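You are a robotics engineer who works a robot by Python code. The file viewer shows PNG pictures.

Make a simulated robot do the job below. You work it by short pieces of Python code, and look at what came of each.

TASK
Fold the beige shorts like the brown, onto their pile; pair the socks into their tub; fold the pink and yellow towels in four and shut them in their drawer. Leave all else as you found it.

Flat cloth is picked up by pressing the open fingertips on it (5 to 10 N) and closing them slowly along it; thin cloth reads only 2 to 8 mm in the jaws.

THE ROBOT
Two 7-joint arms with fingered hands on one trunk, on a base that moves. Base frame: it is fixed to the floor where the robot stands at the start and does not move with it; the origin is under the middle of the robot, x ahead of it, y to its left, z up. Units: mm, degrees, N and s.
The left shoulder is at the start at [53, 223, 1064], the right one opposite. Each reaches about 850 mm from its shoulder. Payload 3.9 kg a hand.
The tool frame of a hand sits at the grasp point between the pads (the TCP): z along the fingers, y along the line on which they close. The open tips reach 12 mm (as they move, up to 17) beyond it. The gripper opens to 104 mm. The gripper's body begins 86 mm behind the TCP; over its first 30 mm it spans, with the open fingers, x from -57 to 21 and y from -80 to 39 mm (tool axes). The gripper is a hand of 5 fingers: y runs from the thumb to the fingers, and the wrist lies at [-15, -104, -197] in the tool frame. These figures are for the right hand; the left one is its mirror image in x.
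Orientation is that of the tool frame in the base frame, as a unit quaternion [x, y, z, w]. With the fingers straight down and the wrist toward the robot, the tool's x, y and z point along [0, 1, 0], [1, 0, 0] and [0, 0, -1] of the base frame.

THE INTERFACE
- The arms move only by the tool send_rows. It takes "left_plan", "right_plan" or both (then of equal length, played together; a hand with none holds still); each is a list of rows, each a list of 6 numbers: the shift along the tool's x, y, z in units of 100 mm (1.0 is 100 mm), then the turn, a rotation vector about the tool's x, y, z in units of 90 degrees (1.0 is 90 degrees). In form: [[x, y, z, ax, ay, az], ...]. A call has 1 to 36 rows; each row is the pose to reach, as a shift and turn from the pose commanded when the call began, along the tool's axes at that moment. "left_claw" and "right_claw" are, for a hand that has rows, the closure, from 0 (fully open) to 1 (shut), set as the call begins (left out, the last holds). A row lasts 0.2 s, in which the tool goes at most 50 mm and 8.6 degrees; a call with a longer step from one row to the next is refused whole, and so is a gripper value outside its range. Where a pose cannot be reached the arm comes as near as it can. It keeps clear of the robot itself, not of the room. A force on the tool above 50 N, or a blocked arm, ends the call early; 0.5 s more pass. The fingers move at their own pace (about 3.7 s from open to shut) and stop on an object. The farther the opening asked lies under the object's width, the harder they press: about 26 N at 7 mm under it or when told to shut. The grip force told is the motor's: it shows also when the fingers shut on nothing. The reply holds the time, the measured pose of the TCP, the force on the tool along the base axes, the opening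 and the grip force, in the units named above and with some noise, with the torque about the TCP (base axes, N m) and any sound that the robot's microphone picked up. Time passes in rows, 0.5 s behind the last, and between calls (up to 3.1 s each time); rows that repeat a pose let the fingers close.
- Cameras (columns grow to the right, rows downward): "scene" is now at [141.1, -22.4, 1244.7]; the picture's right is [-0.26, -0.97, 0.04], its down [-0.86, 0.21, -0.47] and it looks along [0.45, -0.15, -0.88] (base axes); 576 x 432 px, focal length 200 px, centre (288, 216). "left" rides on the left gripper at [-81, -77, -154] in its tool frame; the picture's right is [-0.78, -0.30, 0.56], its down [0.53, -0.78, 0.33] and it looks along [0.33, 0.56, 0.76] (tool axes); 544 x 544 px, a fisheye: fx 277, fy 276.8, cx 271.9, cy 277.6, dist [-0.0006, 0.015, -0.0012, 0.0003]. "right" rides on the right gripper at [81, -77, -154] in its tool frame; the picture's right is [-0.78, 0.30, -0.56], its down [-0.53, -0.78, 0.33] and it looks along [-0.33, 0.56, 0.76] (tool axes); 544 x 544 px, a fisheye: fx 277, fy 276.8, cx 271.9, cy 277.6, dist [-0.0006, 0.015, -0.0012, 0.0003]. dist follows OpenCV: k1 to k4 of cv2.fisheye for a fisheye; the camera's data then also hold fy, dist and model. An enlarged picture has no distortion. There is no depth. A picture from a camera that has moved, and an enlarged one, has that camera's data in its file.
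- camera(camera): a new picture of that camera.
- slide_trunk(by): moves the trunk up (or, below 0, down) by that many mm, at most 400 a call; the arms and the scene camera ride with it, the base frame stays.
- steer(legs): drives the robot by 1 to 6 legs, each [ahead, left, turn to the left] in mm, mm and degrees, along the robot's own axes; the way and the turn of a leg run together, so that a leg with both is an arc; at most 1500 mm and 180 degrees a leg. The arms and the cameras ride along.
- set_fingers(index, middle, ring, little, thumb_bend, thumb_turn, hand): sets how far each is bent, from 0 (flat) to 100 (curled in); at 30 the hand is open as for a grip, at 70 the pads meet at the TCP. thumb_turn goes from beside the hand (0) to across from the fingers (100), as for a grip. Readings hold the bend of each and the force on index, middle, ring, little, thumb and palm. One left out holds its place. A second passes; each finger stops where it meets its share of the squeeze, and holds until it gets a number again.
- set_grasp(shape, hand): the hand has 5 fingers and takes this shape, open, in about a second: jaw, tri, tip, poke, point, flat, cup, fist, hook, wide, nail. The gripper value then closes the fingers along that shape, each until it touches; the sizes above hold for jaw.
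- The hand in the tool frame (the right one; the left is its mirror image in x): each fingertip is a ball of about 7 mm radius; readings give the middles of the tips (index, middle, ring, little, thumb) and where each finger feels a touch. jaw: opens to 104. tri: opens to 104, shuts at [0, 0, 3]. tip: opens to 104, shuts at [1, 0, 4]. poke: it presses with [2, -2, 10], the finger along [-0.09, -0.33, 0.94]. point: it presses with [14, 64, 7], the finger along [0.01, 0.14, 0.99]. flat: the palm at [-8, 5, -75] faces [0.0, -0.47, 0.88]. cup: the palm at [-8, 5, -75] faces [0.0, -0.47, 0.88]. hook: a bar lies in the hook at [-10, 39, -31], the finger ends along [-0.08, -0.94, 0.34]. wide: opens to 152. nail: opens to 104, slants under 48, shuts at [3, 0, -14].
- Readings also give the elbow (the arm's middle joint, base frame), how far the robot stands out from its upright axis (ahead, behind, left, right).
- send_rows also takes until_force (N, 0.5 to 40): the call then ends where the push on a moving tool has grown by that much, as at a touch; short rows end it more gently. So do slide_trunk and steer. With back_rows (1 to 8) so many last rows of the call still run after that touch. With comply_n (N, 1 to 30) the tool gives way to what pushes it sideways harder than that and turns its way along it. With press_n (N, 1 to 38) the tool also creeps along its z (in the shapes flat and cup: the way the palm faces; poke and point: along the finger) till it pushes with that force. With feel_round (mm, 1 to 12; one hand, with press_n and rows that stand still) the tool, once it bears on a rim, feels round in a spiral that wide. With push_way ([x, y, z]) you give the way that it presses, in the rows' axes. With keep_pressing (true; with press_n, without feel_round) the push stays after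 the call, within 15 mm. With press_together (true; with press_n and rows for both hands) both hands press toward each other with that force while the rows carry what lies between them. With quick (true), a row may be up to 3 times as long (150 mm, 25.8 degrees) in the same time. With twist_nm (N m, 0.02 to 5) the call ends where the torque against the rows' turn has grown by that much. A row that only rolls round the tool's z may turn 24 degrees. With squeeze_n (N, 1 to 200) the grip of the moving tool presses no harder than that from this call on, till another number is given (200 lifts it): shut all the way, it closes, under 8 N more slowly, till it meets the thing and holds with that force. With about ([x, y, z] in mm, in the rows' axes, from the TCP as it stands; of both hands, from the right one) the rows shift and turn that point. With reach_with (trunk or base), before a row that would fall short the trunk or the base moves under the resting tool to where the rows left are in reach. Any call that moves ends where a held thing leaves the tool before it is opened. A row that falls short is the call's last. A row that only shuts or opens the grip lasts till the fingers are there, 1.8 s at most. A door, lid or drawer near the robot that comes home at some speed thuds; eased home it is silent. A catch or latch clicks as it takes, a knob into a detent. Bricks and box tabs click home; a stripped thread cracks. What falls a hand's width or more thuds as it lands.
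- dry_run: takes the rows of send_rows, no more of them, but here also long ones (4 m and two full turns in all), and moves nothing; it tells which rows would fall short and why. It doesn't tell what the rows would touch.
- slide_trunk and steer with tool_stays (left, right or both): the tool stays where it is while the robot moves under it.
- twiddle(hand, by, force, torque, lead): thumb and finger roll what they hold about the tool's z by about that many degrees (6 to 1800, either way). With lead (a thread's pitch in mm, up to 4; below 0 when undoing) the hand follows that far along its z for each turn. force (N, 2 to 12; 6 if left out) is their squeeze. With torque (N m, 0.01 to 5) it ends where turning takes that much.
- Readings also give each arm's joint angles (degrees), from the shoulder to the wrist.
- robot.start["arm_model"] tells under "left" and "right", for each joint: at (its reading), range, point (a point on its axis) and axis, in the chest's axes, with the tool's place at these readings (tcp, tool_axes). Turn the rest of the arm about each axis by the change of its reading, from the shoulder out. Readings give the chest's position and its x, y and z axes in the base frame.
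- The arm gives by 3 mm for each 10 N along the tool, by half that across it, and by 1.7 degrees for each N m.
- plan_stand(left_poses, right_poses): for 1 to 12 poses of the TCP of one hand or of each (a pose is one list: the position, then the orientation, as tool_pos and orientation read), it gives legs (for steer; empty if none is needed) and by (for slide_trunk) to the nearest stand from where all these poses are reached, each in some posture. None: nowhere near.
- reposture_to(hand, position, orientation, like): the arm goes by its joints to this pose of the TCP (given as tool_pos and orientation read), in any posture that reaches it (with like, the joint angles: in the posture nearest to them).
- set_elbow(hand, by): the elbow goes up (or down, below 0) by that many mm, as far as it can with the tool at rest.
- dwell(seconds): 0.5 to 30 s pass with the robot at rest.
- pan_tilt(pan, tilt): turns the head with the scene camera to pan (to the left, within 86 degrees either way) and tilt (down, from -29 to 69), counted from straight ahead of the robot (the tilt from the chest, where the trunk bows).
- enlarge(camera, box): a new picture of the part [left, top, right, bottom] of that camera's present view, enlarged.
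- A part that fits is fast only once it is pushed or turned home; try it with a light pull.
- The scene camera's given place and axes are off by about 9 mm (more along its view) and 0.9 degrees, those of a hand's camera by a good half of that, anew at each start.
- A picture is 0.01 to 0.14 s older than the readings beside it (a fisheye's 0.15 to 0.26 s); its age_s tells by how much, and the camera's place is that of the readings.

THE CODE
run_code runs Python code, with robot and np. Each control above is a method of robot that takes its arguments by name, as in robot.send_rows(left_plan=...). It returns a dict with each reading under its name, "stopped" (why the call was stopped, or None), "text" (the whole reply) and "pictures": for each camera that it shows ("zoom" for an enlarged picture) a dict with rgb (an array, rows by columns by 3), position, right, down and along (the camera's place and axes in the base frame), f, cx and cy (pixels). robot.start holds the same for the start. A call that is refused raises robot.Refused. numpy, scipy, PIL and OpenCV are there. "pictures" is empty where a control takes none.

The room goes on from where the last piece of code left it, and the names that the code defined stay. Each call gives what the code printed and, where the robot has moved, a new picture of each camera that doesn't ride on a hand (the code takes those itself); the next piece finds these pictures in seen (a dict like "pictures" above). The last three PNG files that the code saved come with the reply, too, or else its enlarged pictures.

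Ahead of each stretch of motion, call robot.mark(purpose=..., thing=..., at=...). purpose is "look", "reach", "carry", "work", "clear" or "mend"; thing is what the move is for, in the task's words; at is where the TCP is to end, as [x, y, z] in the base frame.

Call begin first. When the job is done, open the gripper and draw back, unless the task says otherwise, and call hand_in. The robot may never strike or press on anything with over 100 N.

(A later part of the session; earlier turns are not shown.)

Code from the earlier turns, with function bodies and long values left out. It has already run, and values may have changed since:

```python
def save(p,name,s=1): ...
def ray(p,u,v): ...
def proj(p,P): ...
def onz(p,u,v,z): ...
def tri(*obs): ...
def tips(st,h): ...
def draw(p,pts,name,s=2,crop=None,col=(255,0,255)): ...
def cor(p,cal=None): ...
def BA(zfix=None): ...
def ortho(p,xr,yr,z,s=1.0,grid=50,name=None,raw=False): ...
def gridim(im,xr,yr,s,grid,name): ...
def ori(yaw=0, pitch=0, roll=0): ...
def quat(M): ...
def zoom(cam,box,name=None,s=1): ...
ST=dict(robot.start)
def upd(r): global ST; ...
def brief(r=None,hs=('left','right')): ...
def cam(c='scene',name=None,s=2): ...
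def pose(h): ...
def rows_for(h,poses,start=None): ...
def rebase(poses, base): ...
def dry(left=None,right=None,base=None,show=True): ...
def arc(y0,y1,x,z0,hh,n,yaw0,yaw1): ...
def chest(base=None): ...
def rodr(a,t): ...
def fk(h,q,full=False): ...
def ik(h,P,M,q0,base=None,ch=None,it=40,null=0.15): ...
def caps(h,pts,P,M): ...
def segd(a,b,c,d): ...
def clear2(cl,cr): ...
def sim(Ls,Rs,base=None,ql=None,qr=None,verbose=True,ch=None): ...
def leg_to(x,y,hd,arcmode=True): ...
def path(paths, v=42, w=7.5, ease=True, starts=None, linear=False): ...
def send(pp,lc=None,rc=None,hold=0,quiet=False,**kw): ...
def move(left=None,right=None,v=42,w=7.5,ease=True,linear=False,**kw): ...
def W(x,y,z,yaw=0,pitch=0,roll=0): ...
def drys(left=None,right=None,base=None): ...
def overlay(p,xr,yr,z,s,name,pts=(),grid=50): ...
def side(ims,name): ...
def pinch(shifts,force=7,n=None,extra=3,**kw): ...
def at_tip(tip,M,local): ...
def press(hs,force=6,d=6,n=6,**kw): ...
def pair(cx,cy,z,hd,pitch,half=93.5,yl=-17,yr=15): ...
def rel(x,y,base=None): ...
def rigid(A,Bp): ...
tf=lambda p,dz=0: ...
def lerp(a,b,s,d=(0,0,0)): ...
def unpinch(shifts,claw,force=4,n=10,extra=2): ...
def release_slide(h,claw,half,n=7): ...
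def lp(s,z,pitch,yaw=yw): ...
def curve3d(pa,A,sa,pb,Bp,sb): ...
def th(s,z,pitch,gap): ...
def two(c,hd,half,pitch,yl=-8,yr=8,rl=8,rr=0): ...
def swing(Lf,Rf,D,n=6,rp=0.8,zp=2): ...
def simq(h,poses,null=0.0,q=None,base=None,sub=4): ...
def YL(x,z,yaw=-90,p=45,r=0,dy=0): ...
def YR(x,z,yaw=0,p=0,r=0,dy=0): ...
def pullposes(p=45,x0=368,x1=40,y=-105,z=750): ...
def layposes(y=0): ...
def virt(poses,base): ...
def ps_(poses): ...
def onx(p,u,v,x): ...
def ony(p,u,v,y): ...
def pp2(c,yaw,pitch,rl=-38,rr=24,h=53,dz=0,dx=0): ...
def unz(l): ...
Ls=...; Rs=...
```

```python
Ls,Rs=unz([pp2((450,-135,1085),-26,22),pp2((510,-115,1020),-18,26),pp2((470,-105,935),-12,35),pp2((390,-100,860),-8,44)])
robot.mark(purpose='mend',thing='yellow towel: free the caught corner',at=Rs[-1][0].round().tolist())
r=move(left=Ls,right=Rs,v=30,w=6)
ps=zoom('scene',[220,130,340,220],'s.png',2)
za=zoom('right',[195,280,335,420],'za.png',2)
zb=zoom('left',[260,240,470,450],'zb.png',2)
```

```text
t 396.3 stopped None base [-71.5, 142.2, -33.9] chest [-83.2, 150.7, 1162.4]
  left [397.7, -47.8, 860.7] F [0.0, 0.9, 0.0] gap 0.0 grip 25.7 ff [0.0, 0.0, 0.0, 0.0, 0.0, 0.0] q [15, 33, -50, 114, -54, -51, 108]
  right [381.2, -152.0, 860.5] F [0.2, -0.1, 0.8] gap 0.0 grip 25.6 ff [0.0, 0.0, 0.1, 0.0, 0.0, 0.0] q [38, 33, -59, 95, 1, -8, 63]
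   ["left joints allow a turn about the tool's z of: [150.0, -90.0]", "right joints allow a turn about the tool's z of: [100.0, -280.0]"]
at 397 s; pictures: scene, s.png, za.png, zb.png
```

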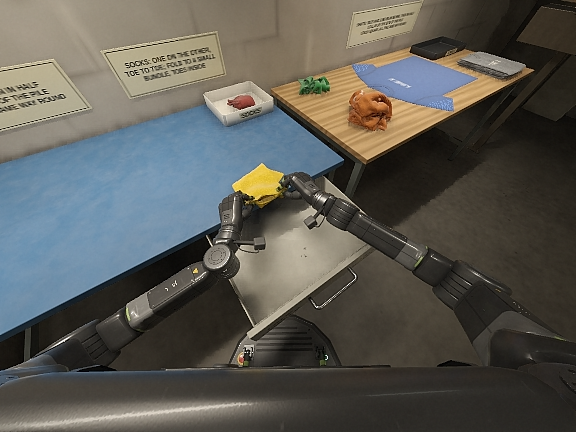

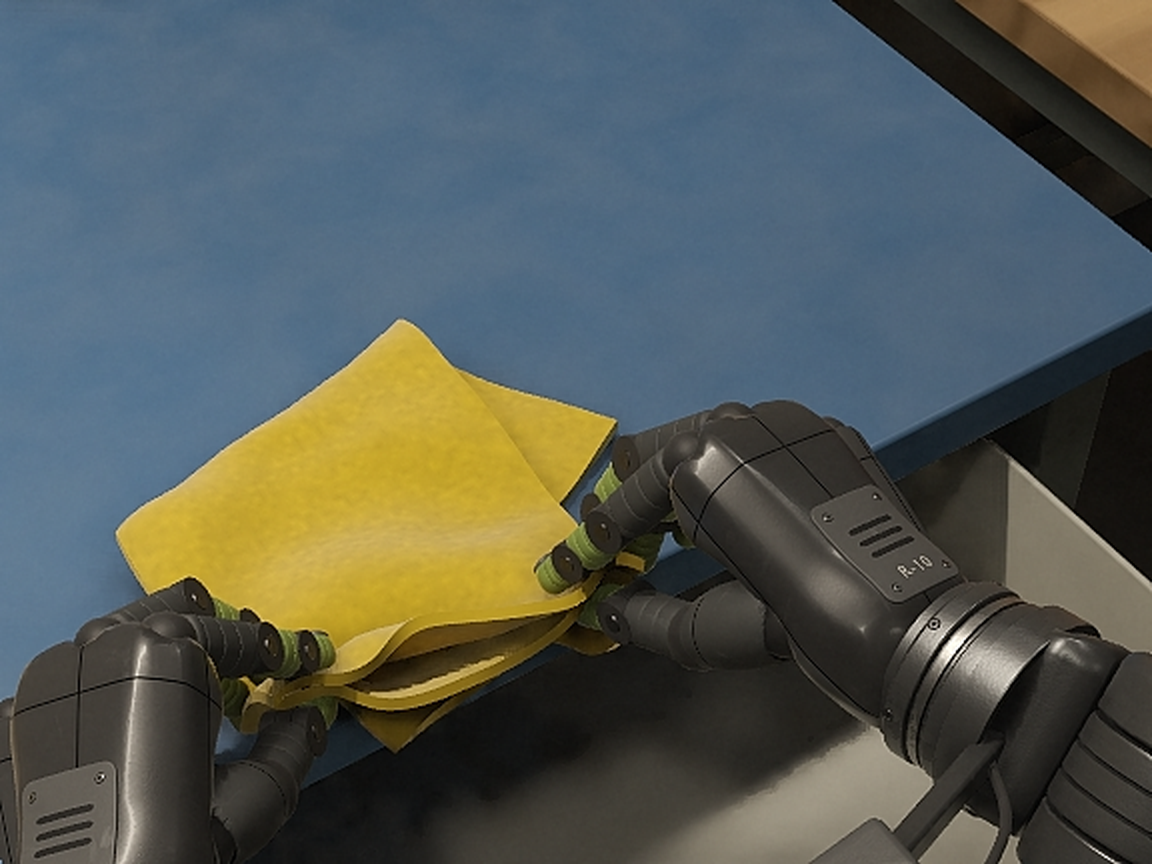

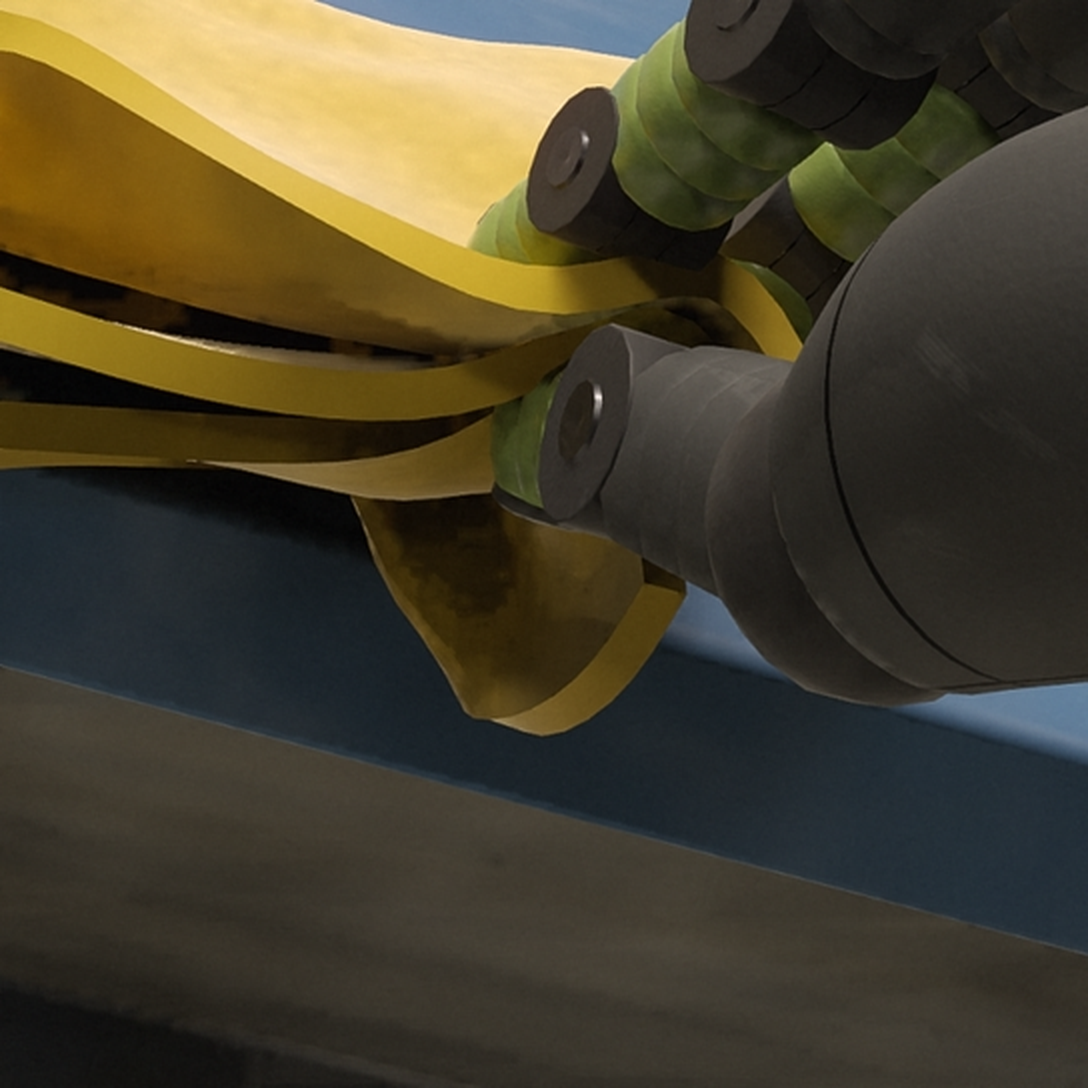

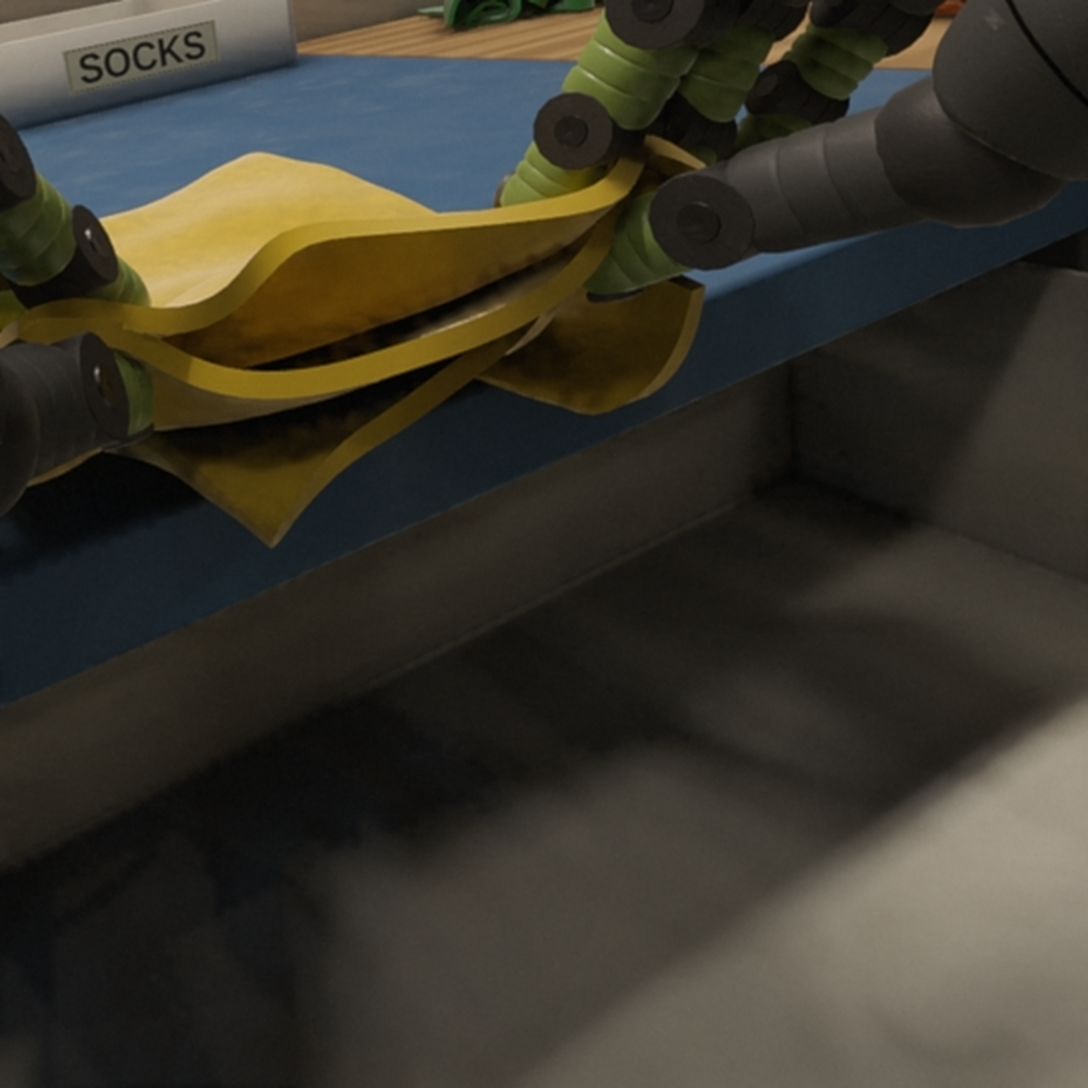

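```python
rel_=release_slide('right',0.86,6,n=4)
r=send({'right':rel_},rc=0.86,hold=1)
za=zoom('right',[195,280,335,420],'za.png',2)
zb=zoom('left',[260,240,470,450],'zb.png',2)
print(tips(ST,'right').round())
```

```text
t 400.5 stopped None base [-71.5, 142.2, -33.9] chest [-83.2, 150.7, 1162.4]
  right [385.6, -151.8, 864.5] F [0.0, -0.1, 0.7] gap 15.2 grip 9.6 ff [0.0, 0.0, 0.1, 0.1, 0.1, 0.0] q [39, 32, -59, 95, 1, -8, 63]
   ["right joints allow a turn about the tool's z of: [100.0, -290.0]"]
[[ 397. -146.  874.]
 [ 399. -163.  868.]
 [ 398. -178.  865.]
 [ 394. -198.  869.]
 [ 383. -149.  860.]]
at 401 s; pictures: scene, za.png, zb.png
```

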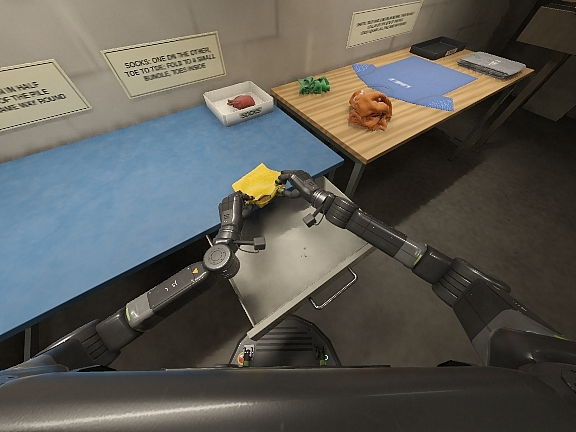

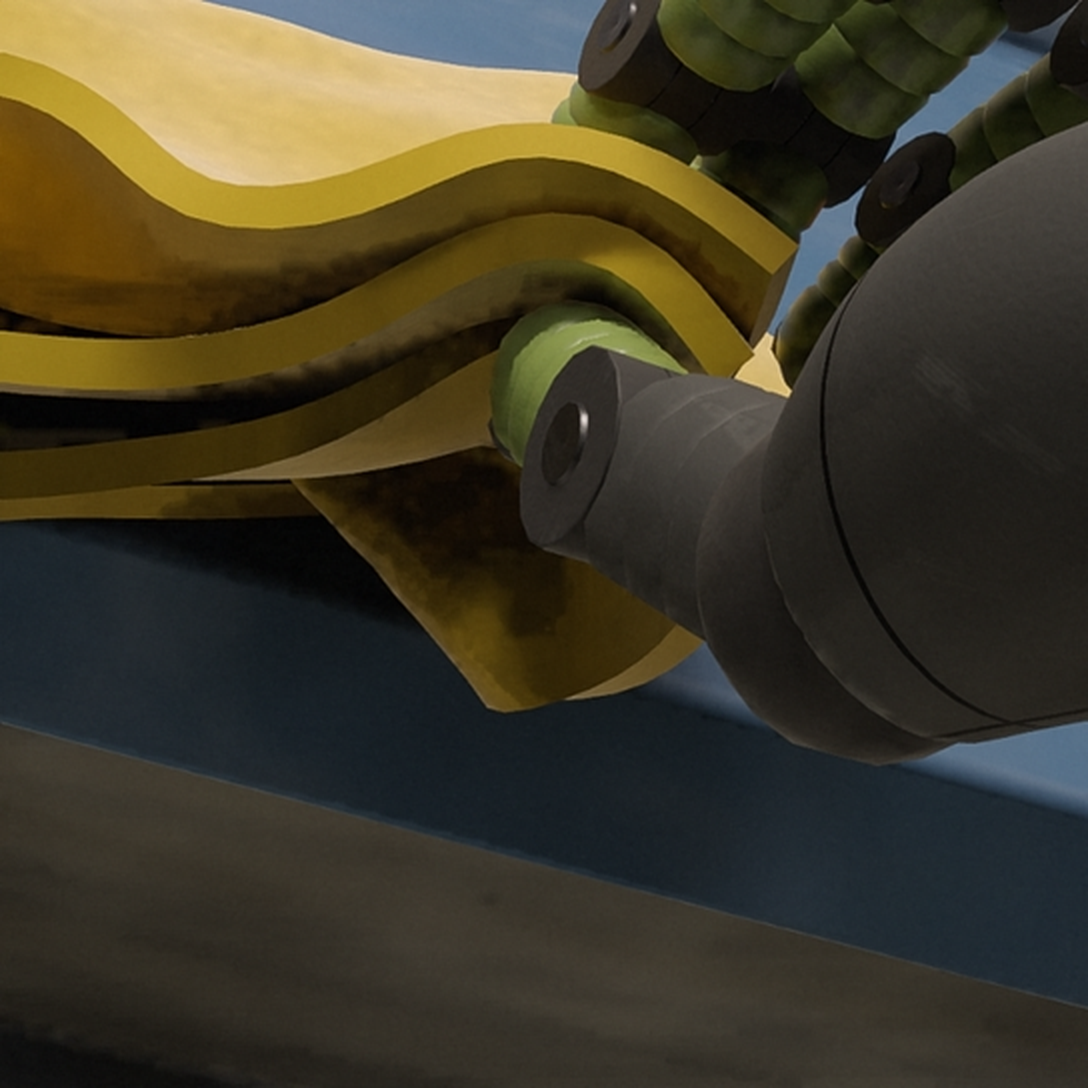

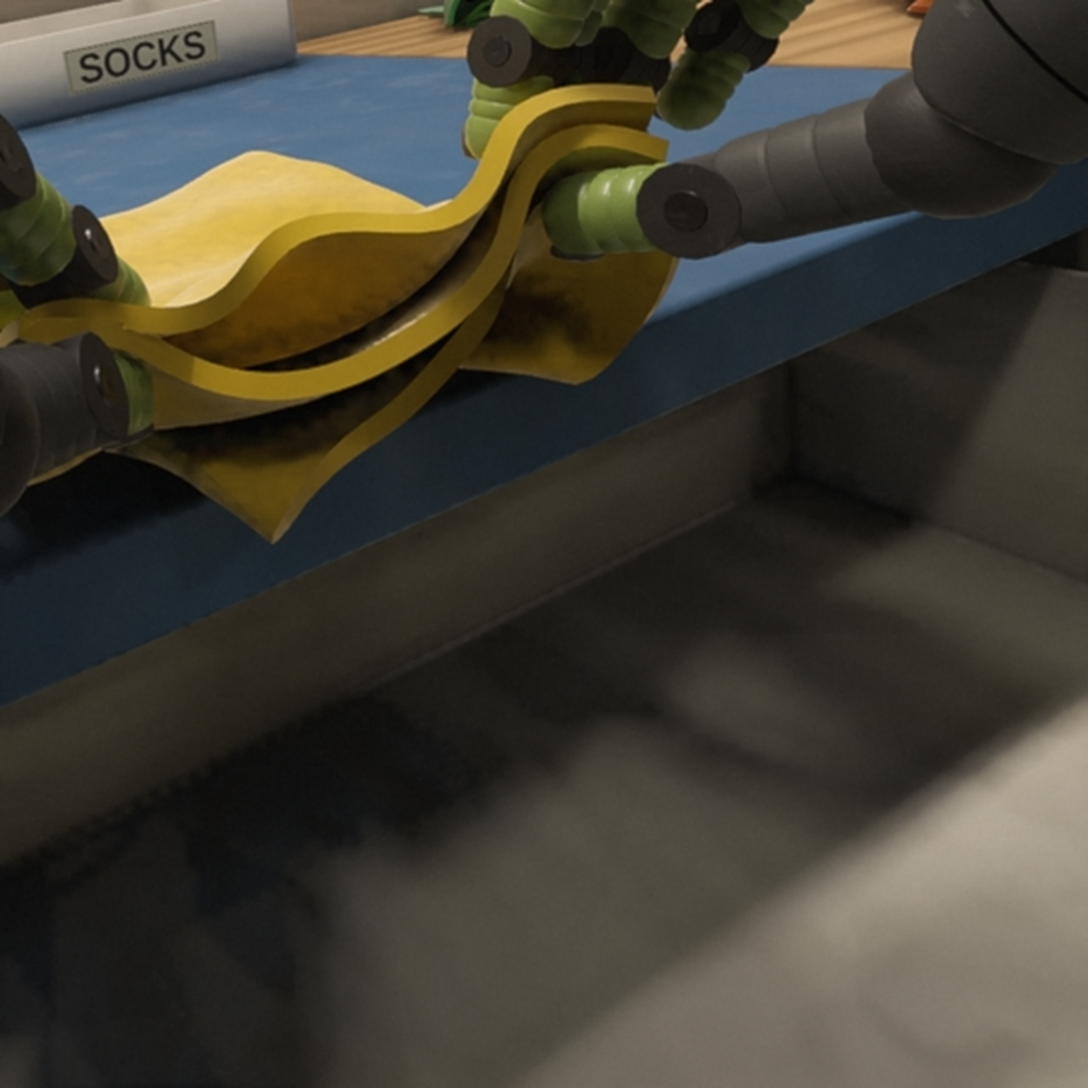

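```python
P,M=pose('right')
rel_=[(P+(M[:,1]*7+M[:,2]*4)*(i+1)/3,M) for i in range(3)]
r=send({'right':rel_},rc=0.72,hold=1)
za=zoom('right',[195,280,335,420],'za.png',2)
zb=zoom('left',[260,220,470,430],'zb.png',2)
print(tips(ST,'right').round())
```

```text
t 401.6 stopped None base [-71.5, 142.2, -33.9] chest [-83.1, 150.7, 1162.4]
  right [393.4, -152.0, 866.1] F [0.0, -0.4, 0.7] gap 26.6 grip 0.0 ff [0.0, 0.0, 0.0, 0.0, 0.0, 0.0] q [40, 32, -60, 93, 2, -8, 63]
   ["right joints allow a turn about the tool's z of: [100.0, -290.0]"]
[[ 411. -148.  881.]
 [ 414. -162.  875.]
 [ 414. -180.  873.]
 [ 408. -199.  878.]
 [ 378. -149.  849.]]
at 402 s; pictures: scene, za.png, zb.png
```

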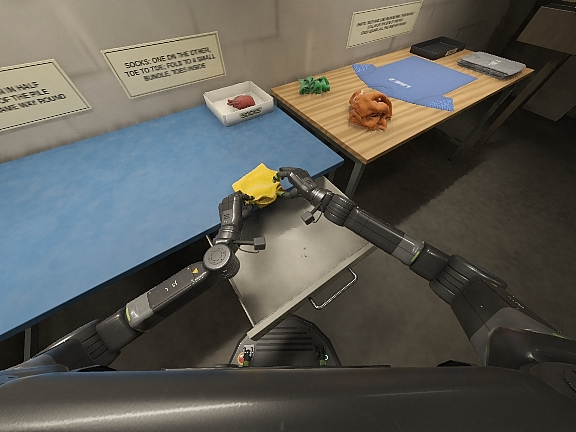

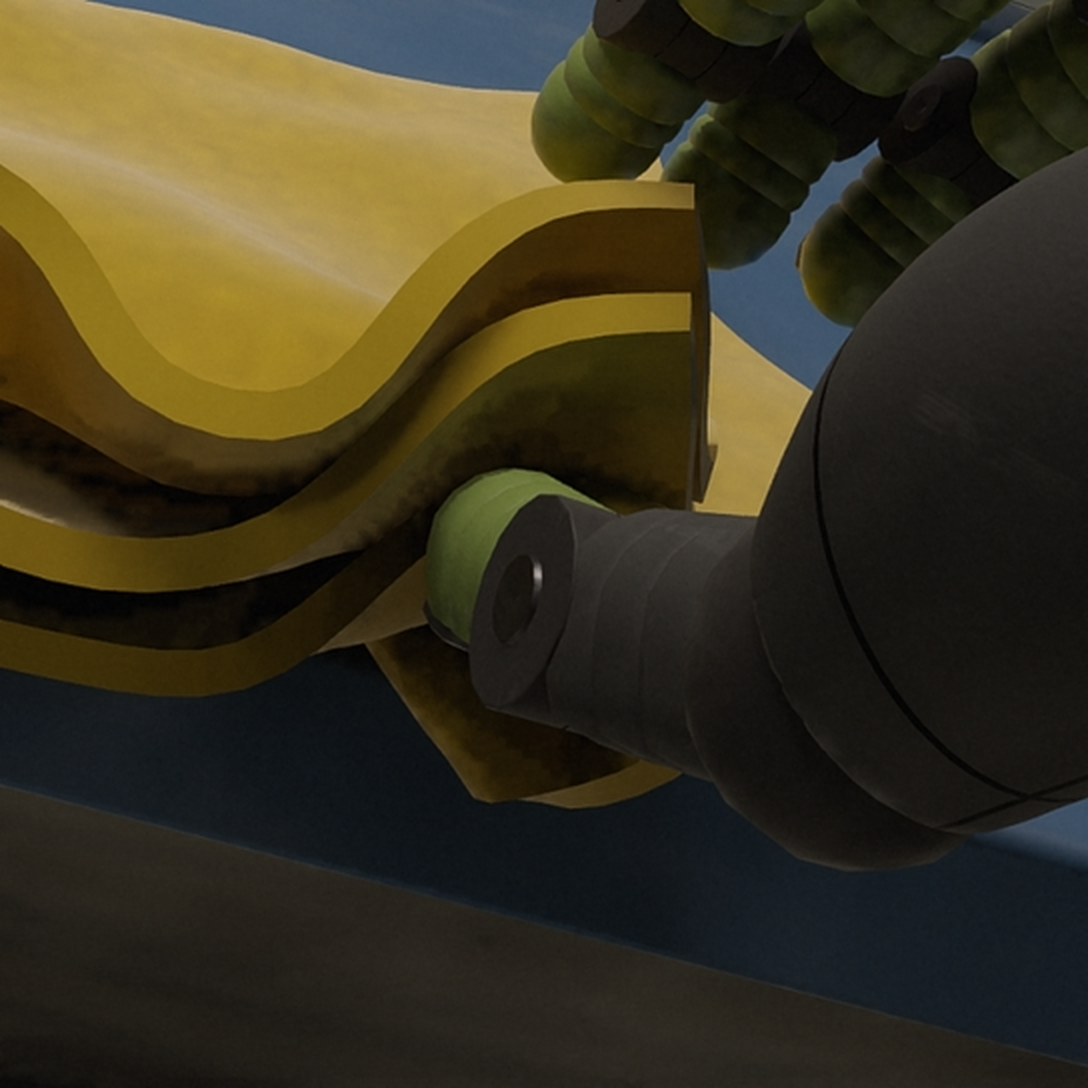

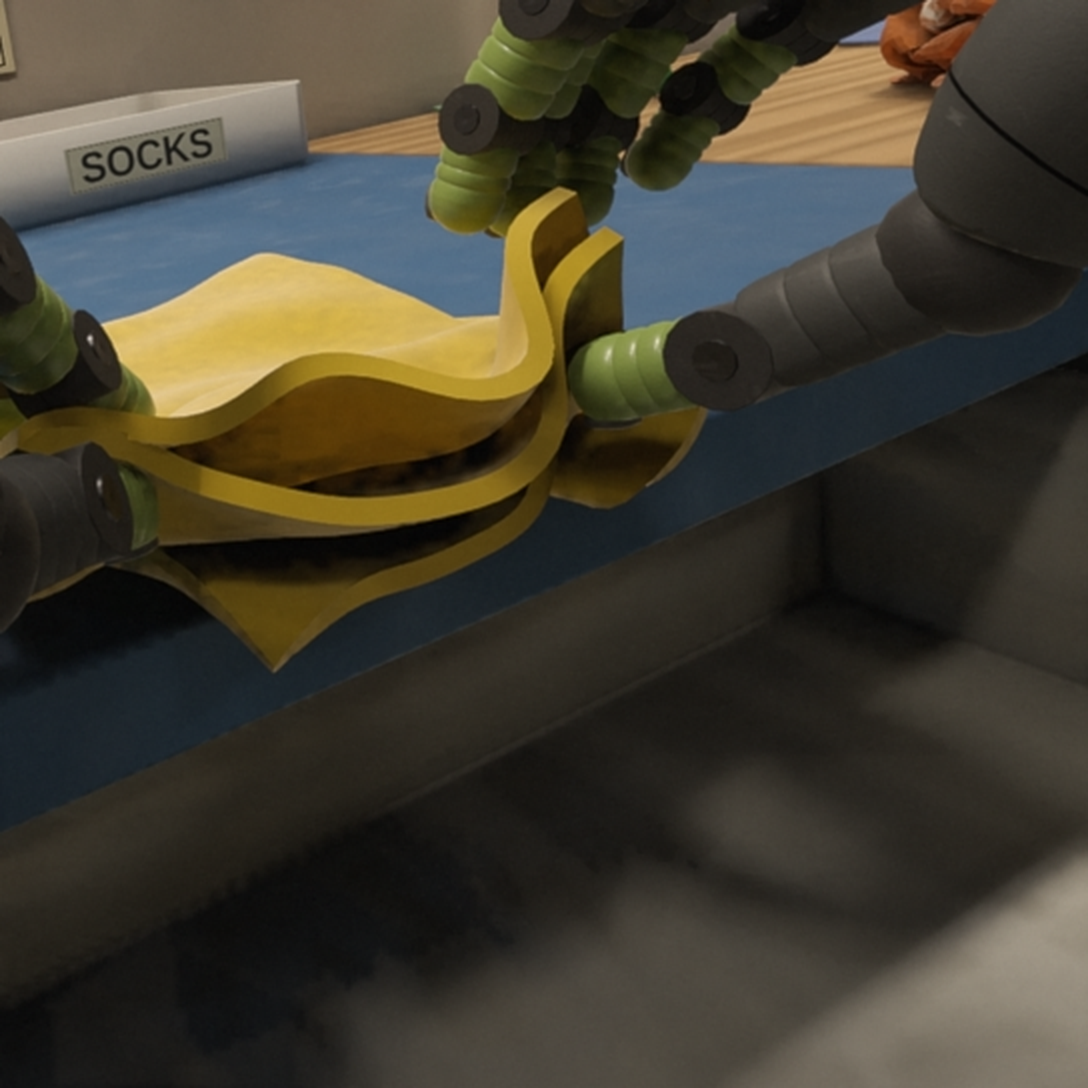

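```python
ps=zoom('scene',[260,160,310,198],'s.png',2)
print('B',tri((cor(za),692/2,195/2),(cor(zb),568/2,192/2)))
print('D',tri((cor(za),690/2,310/2),(cor(zb),612/2,232/2)))
print('D edge');_=curve3d(za,[(600,320),(500,350),(420,430),(350,490),(250,540)],2,zb,[(612,232),(575,270),(558,305),(562,380),(550,440),(500,485),(400,510)],2)
print('C edge');_=curve3d(za,[(420,530),(370,580),(320,620),(250,665)],2,zb,[(575,380),(560,430),(540,490),(490,540),(400,580),(330,615)],2)
print(tips(ST,'right').round(1),ST['right_finger_gap'])
```

```text
B (array([ 395.1, -154. ,  881.8]), [0.9, 0.9])
D (array([ 387.4, -155.9,  873.8]), [1.2, 1.2])
D edge
(600, 320) (array([ 391.7, -149.3,  867.2]), [0.0, 0.0])
(500, 350) (array([ 386.9, -140.4,  863.4]), [0.0, 0.0])
(420, 430) (array([ 382.2, -135.3,  855.8]), [0.1, 0.1])
(350, 490) (array([ 379.7, -130.8,  849.4]), [0.0, 0.0])
(250, 540) (array([ 379.2, -123.7,  842.2]), [0.0, 0.0])
C edge
(420, 530) (array([ 386.1, -139.1,  843.9]), [0.0, 0.0])
(370, 580) (array([ 387. , -136.3,  836.9]), [0.0, 0.0])
(320, 620) (array([ 387.1, -133.1,  831.3]), [0.0, 0.0])
(250, 665) (array([ 397.1, -129. ,  817.9]), [0.0, 0.0])
[[ 411.2 -147.7  880.8]
 [ 413.6 -162.3  875.1]
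 [ 413.6 -179.9  873.3]
 [ 408.3 -198.6  877.8]
 [ 378.3 -148.6  848.6]] 26.6
at 402 s; pictures: s.png
```

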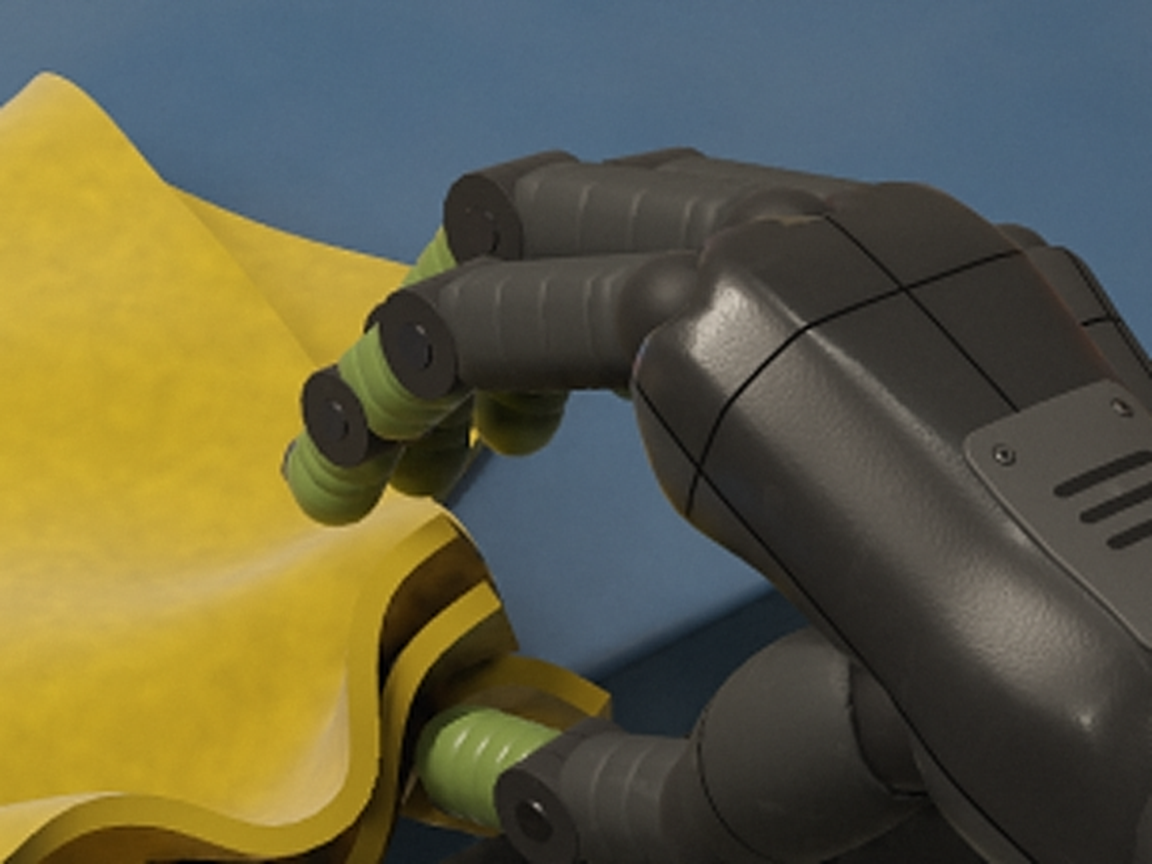

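```python
P,M=pose('right'); M2=ori(10,24,24)
G=at_tip([390,-151,868],M2,[0,0,4]); A=(P+[-5,-2,0],ori(-3,39,24))
print(sim([pose('left')]*2,[A,G]))
r=move(right=[A,G],v=6,w=5)
print(tips(ST,'right').round())
za=zoom('right',[205,270,335,400],'za.png',2)
zb=zoom('left',[300,220,450,370],'zb.png',2)
```

```text
0 l e0 q[4, 23, -36, 114, -54, -40, 96] el[159, 398, 855] r e0 q[52, 36, -73, 92, 20, -5, 57] el[-95, -320, 984]  clr 74
1 l e0 q[1, 18, -31, 114, -52, -35, 90] el[131, 387, 846] r e0 q[90, 30, -118, 82, 24, 12, 87] el[-13, -341, 1138]  clr 75
(np.float64(0.0), np.float64(28.6), np.float64(74.0))
t 403.5 stopped None base [-71.5, 142.2, -33.9] chest [-82.7, 150.3, 1162.4]
  right [388.9, -153.3, 871.7] F [0.1, 0.1, 0.8] gap 26.6 grip 0.0 ff [0.1, 0.0, 0.1, 0.0, 0.0, 0.1] q [90, 30, -118, 83, 26, 12, 85]
   ["right joints allow a turn about the tool's z of: [190.0, -80.0]"]
[[ 408. -143.  880.]
 [ 413. -157.  873.]
 [ 418. -173.  871.]
 [ 420. -192.  876.]
 [ 369. -156.  860.]]
at 404 s; pictures: scene, za.png, zb.png
```

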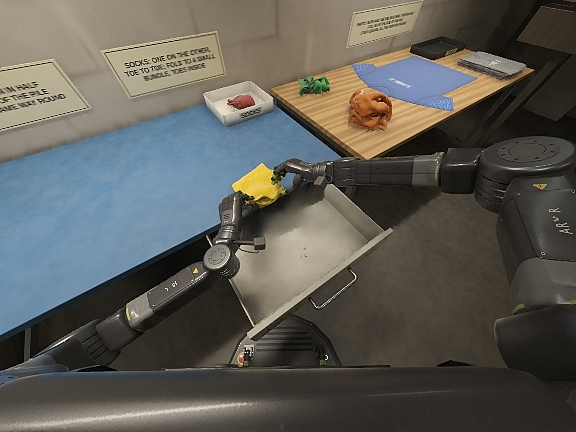

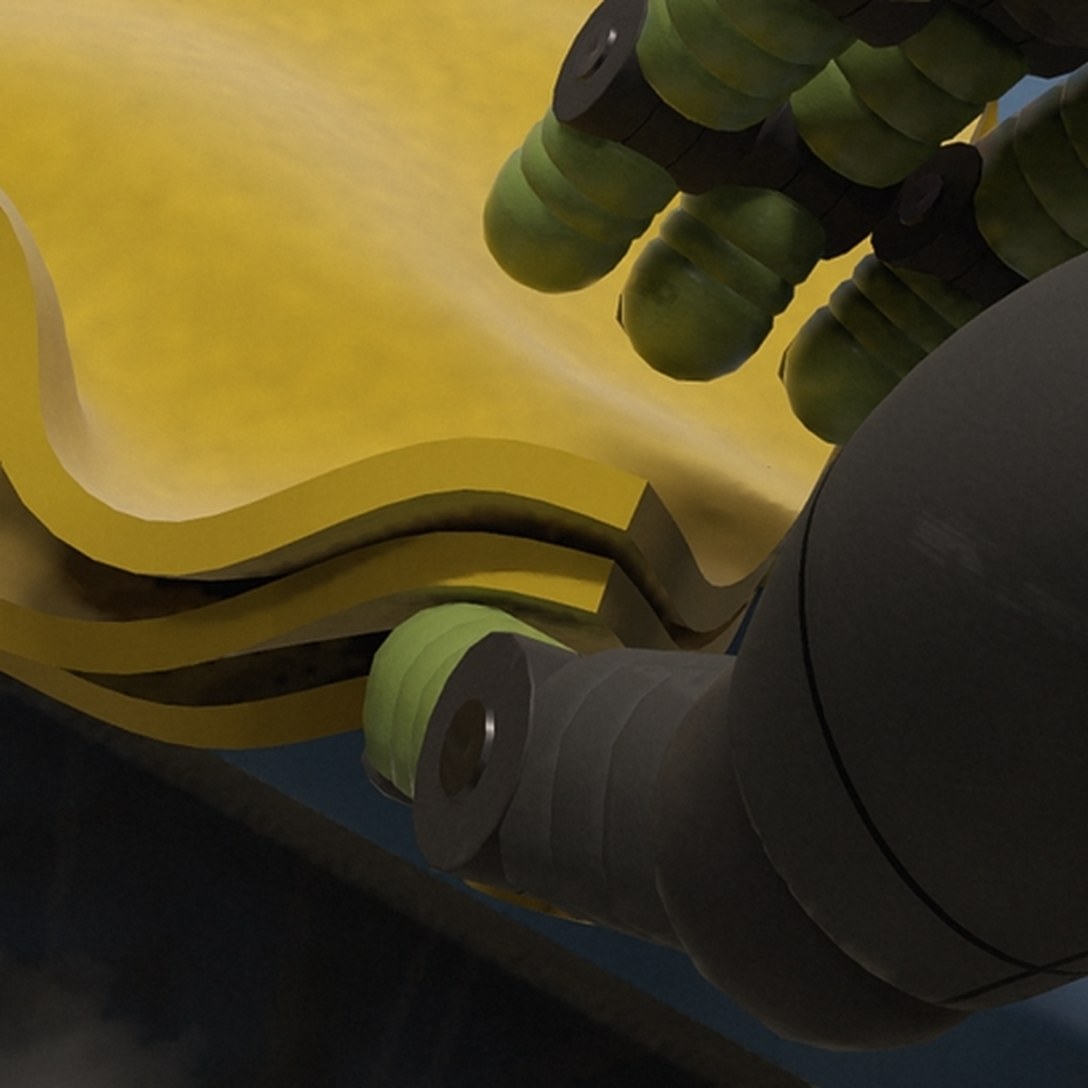

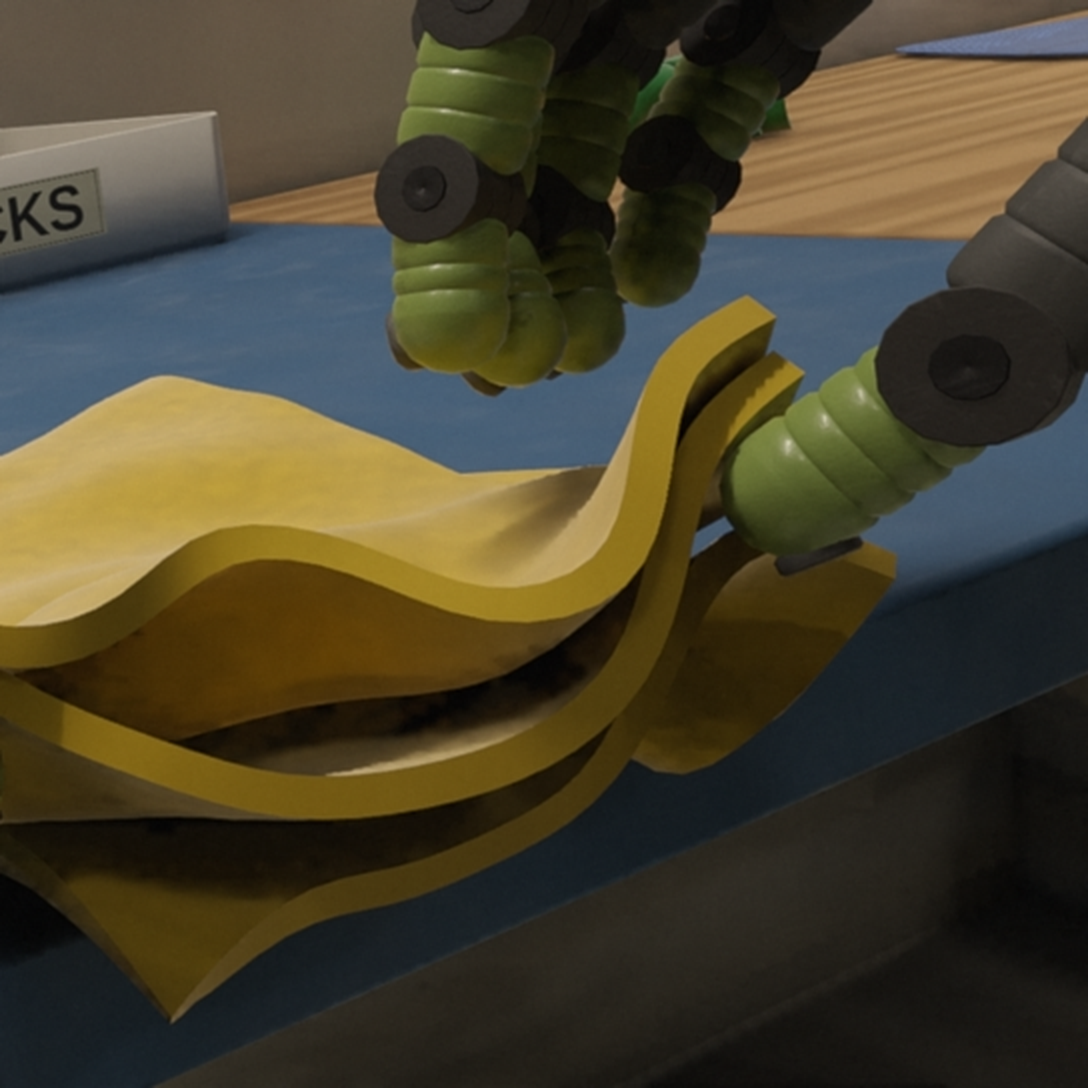

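```python
P,M=pose('right'); d=-M[:,1]*9.5+np.array([0,1.5,1.5])
r=send({'right':[(P+d*min(1,(i+1)/4),M) for i in range(9)]},rc=1.0)
print(tips(ST,'right').round())
za=zoom('right',[205,270,335,400],'za.png',2)
zb=zoom('left',[300,220,470,390],'zb.png',2)
```

```text
t 405.4 stopped None base [-71.5, 142.2, -33.9] chest [-82.7, 150.4, 1162.4]
  right [380.7, -152.8, 869.3] F [0.6, -0.3, 0.5] gap 0.0 grip 26.0 ff [0.0, 0.0, 0.0, 0.0, 0.0, 0.0] q [90, 32, -118, 85, 25, 11, 84]
   ['left_mean force: [-0.04, 0.82, -0.24]', 'right_mean force: [0.22, -0.04, 0.8]', "right joints allow a turn about the tool's z of: [200.0, -90.0]"]
[[ 383. -145.  870.]
 [ 390. -159.  865.]
 [ 389. -177.  860.]
 [ 393. -195.  864.]
 [ 373. -153.  862.]]
at 406 s; pictures: scene, za.png, zb.png
```

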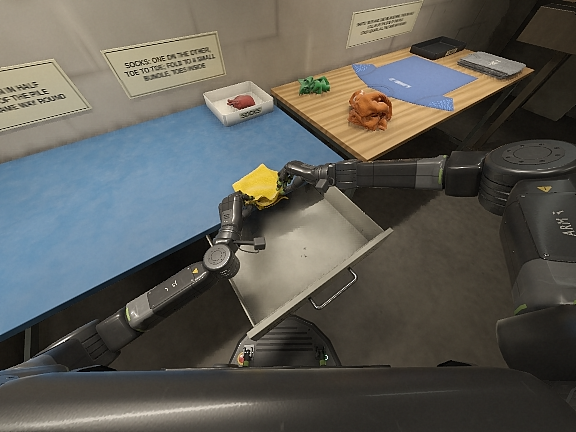

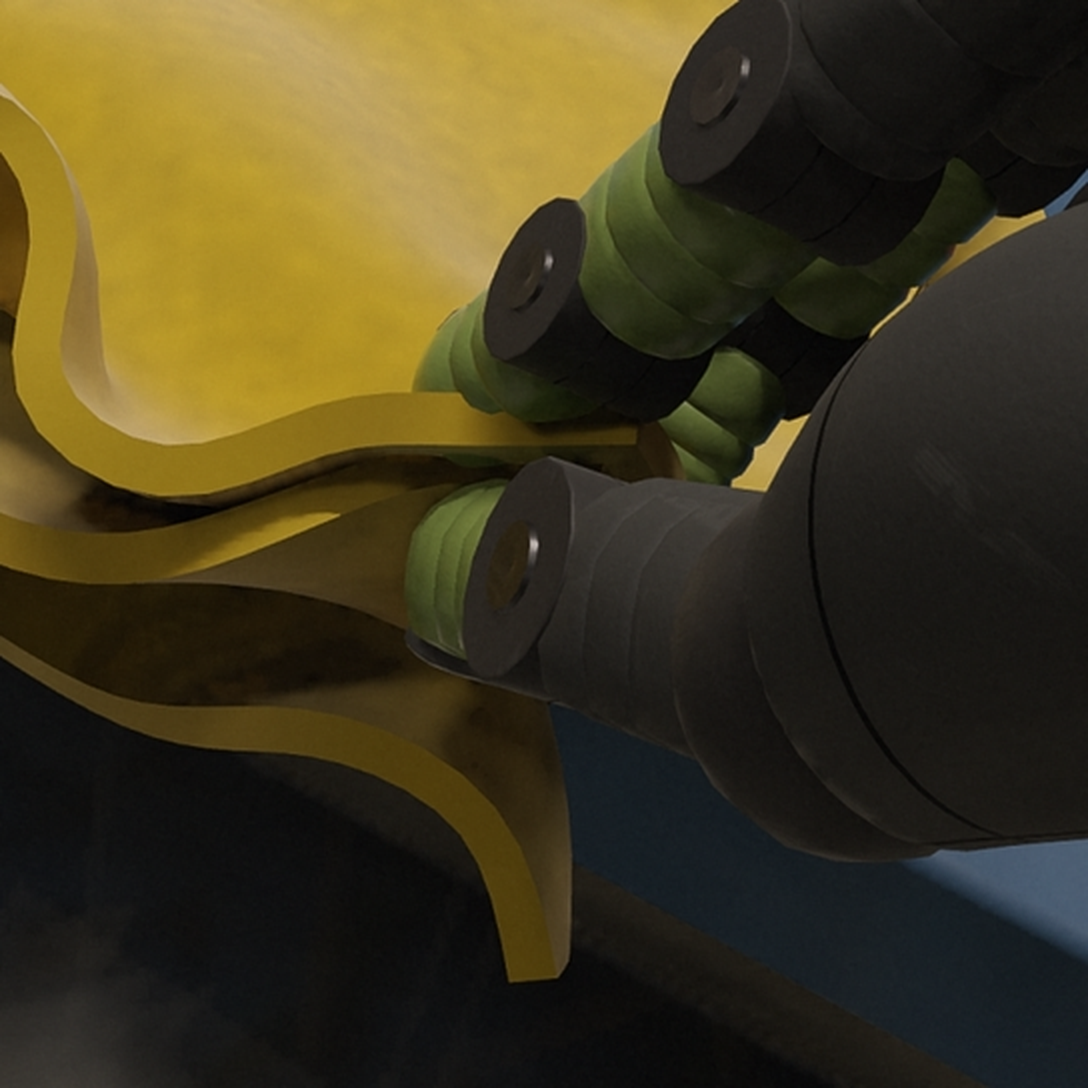

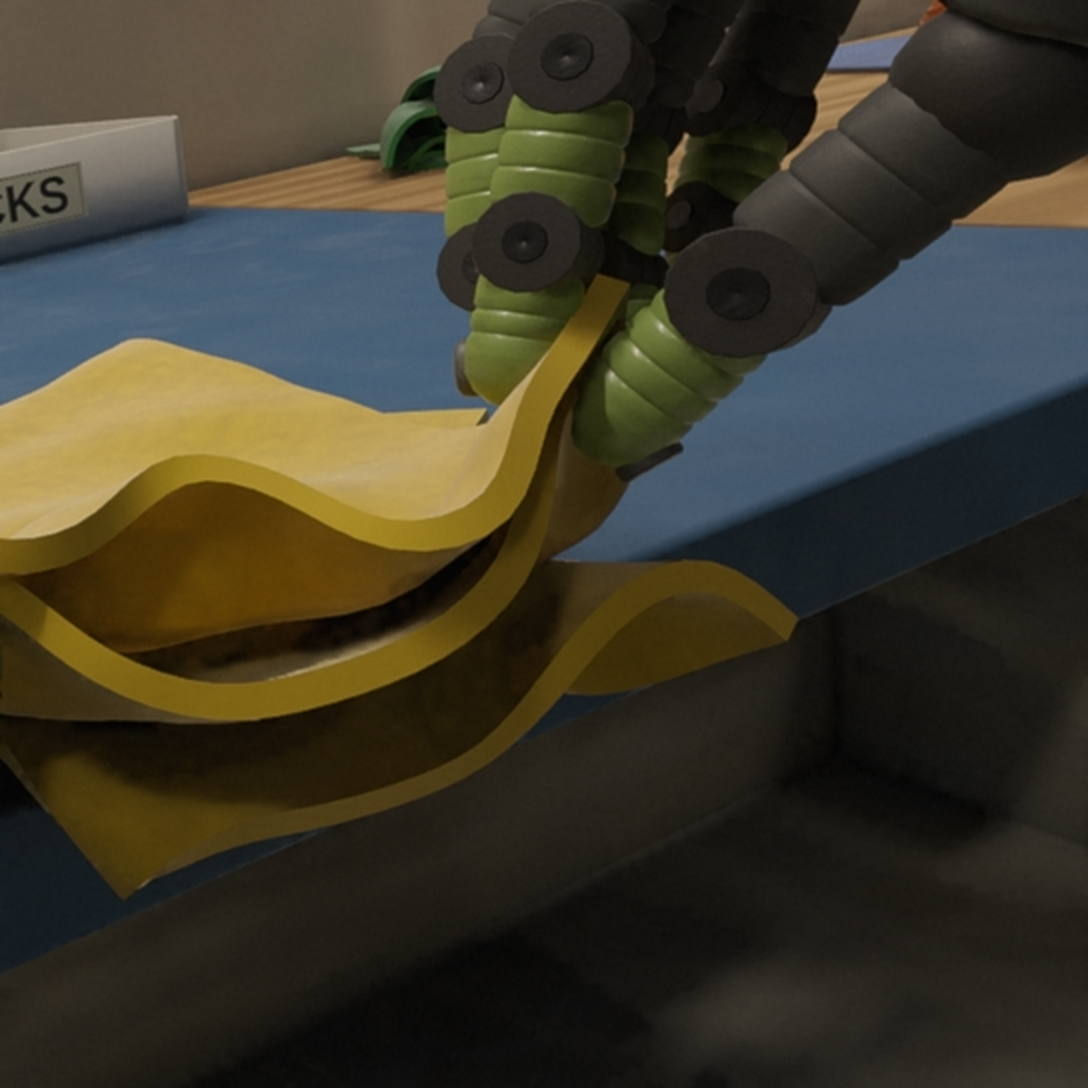

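```python
ps=cam('scene','s.png',2); pl=cam('left','l.png',2); pr=cam('right','r.png',2)
print(ST.keys())
```

```text
dict_keys(['stopped', 'text', 'time', 'left_tool_pos', 'left_orientation', 'left_wrist_force', 'left_moment', 'left_finger_gap', 'left_grip_force', 'left_shape', 'left_bend', 'left_finger forces', 'left_fingertips', 'left_joint angles', 'left_elbow', 'right_tool_pos', 'right_orientation', 'right_wrist_force', 'right_moment', 'right_finger_gap', 'right_grip_force', 'right_shape', 'right_bend', 'right_finger forces', 'right_fingertips', 'right_joint angles', 'right_elbow', 'trunk travel left (down, up)', 'robot x, y, heading', 'stands out', 'chest position', 'chest axes', 'head pan, tilt', 'pictures', 'arm_model', "left joints allow a turn about the tool's z of", "right joints allow a turn about the tool's z of", 'left_mean force', 'right_mean force', 'left hand out of reach, approached as far as the arm can', 'right_touch', 'right hand out of reach, approached as far as the arm can'])
at 408 s; pictures: s.png, l.png, r.png
```

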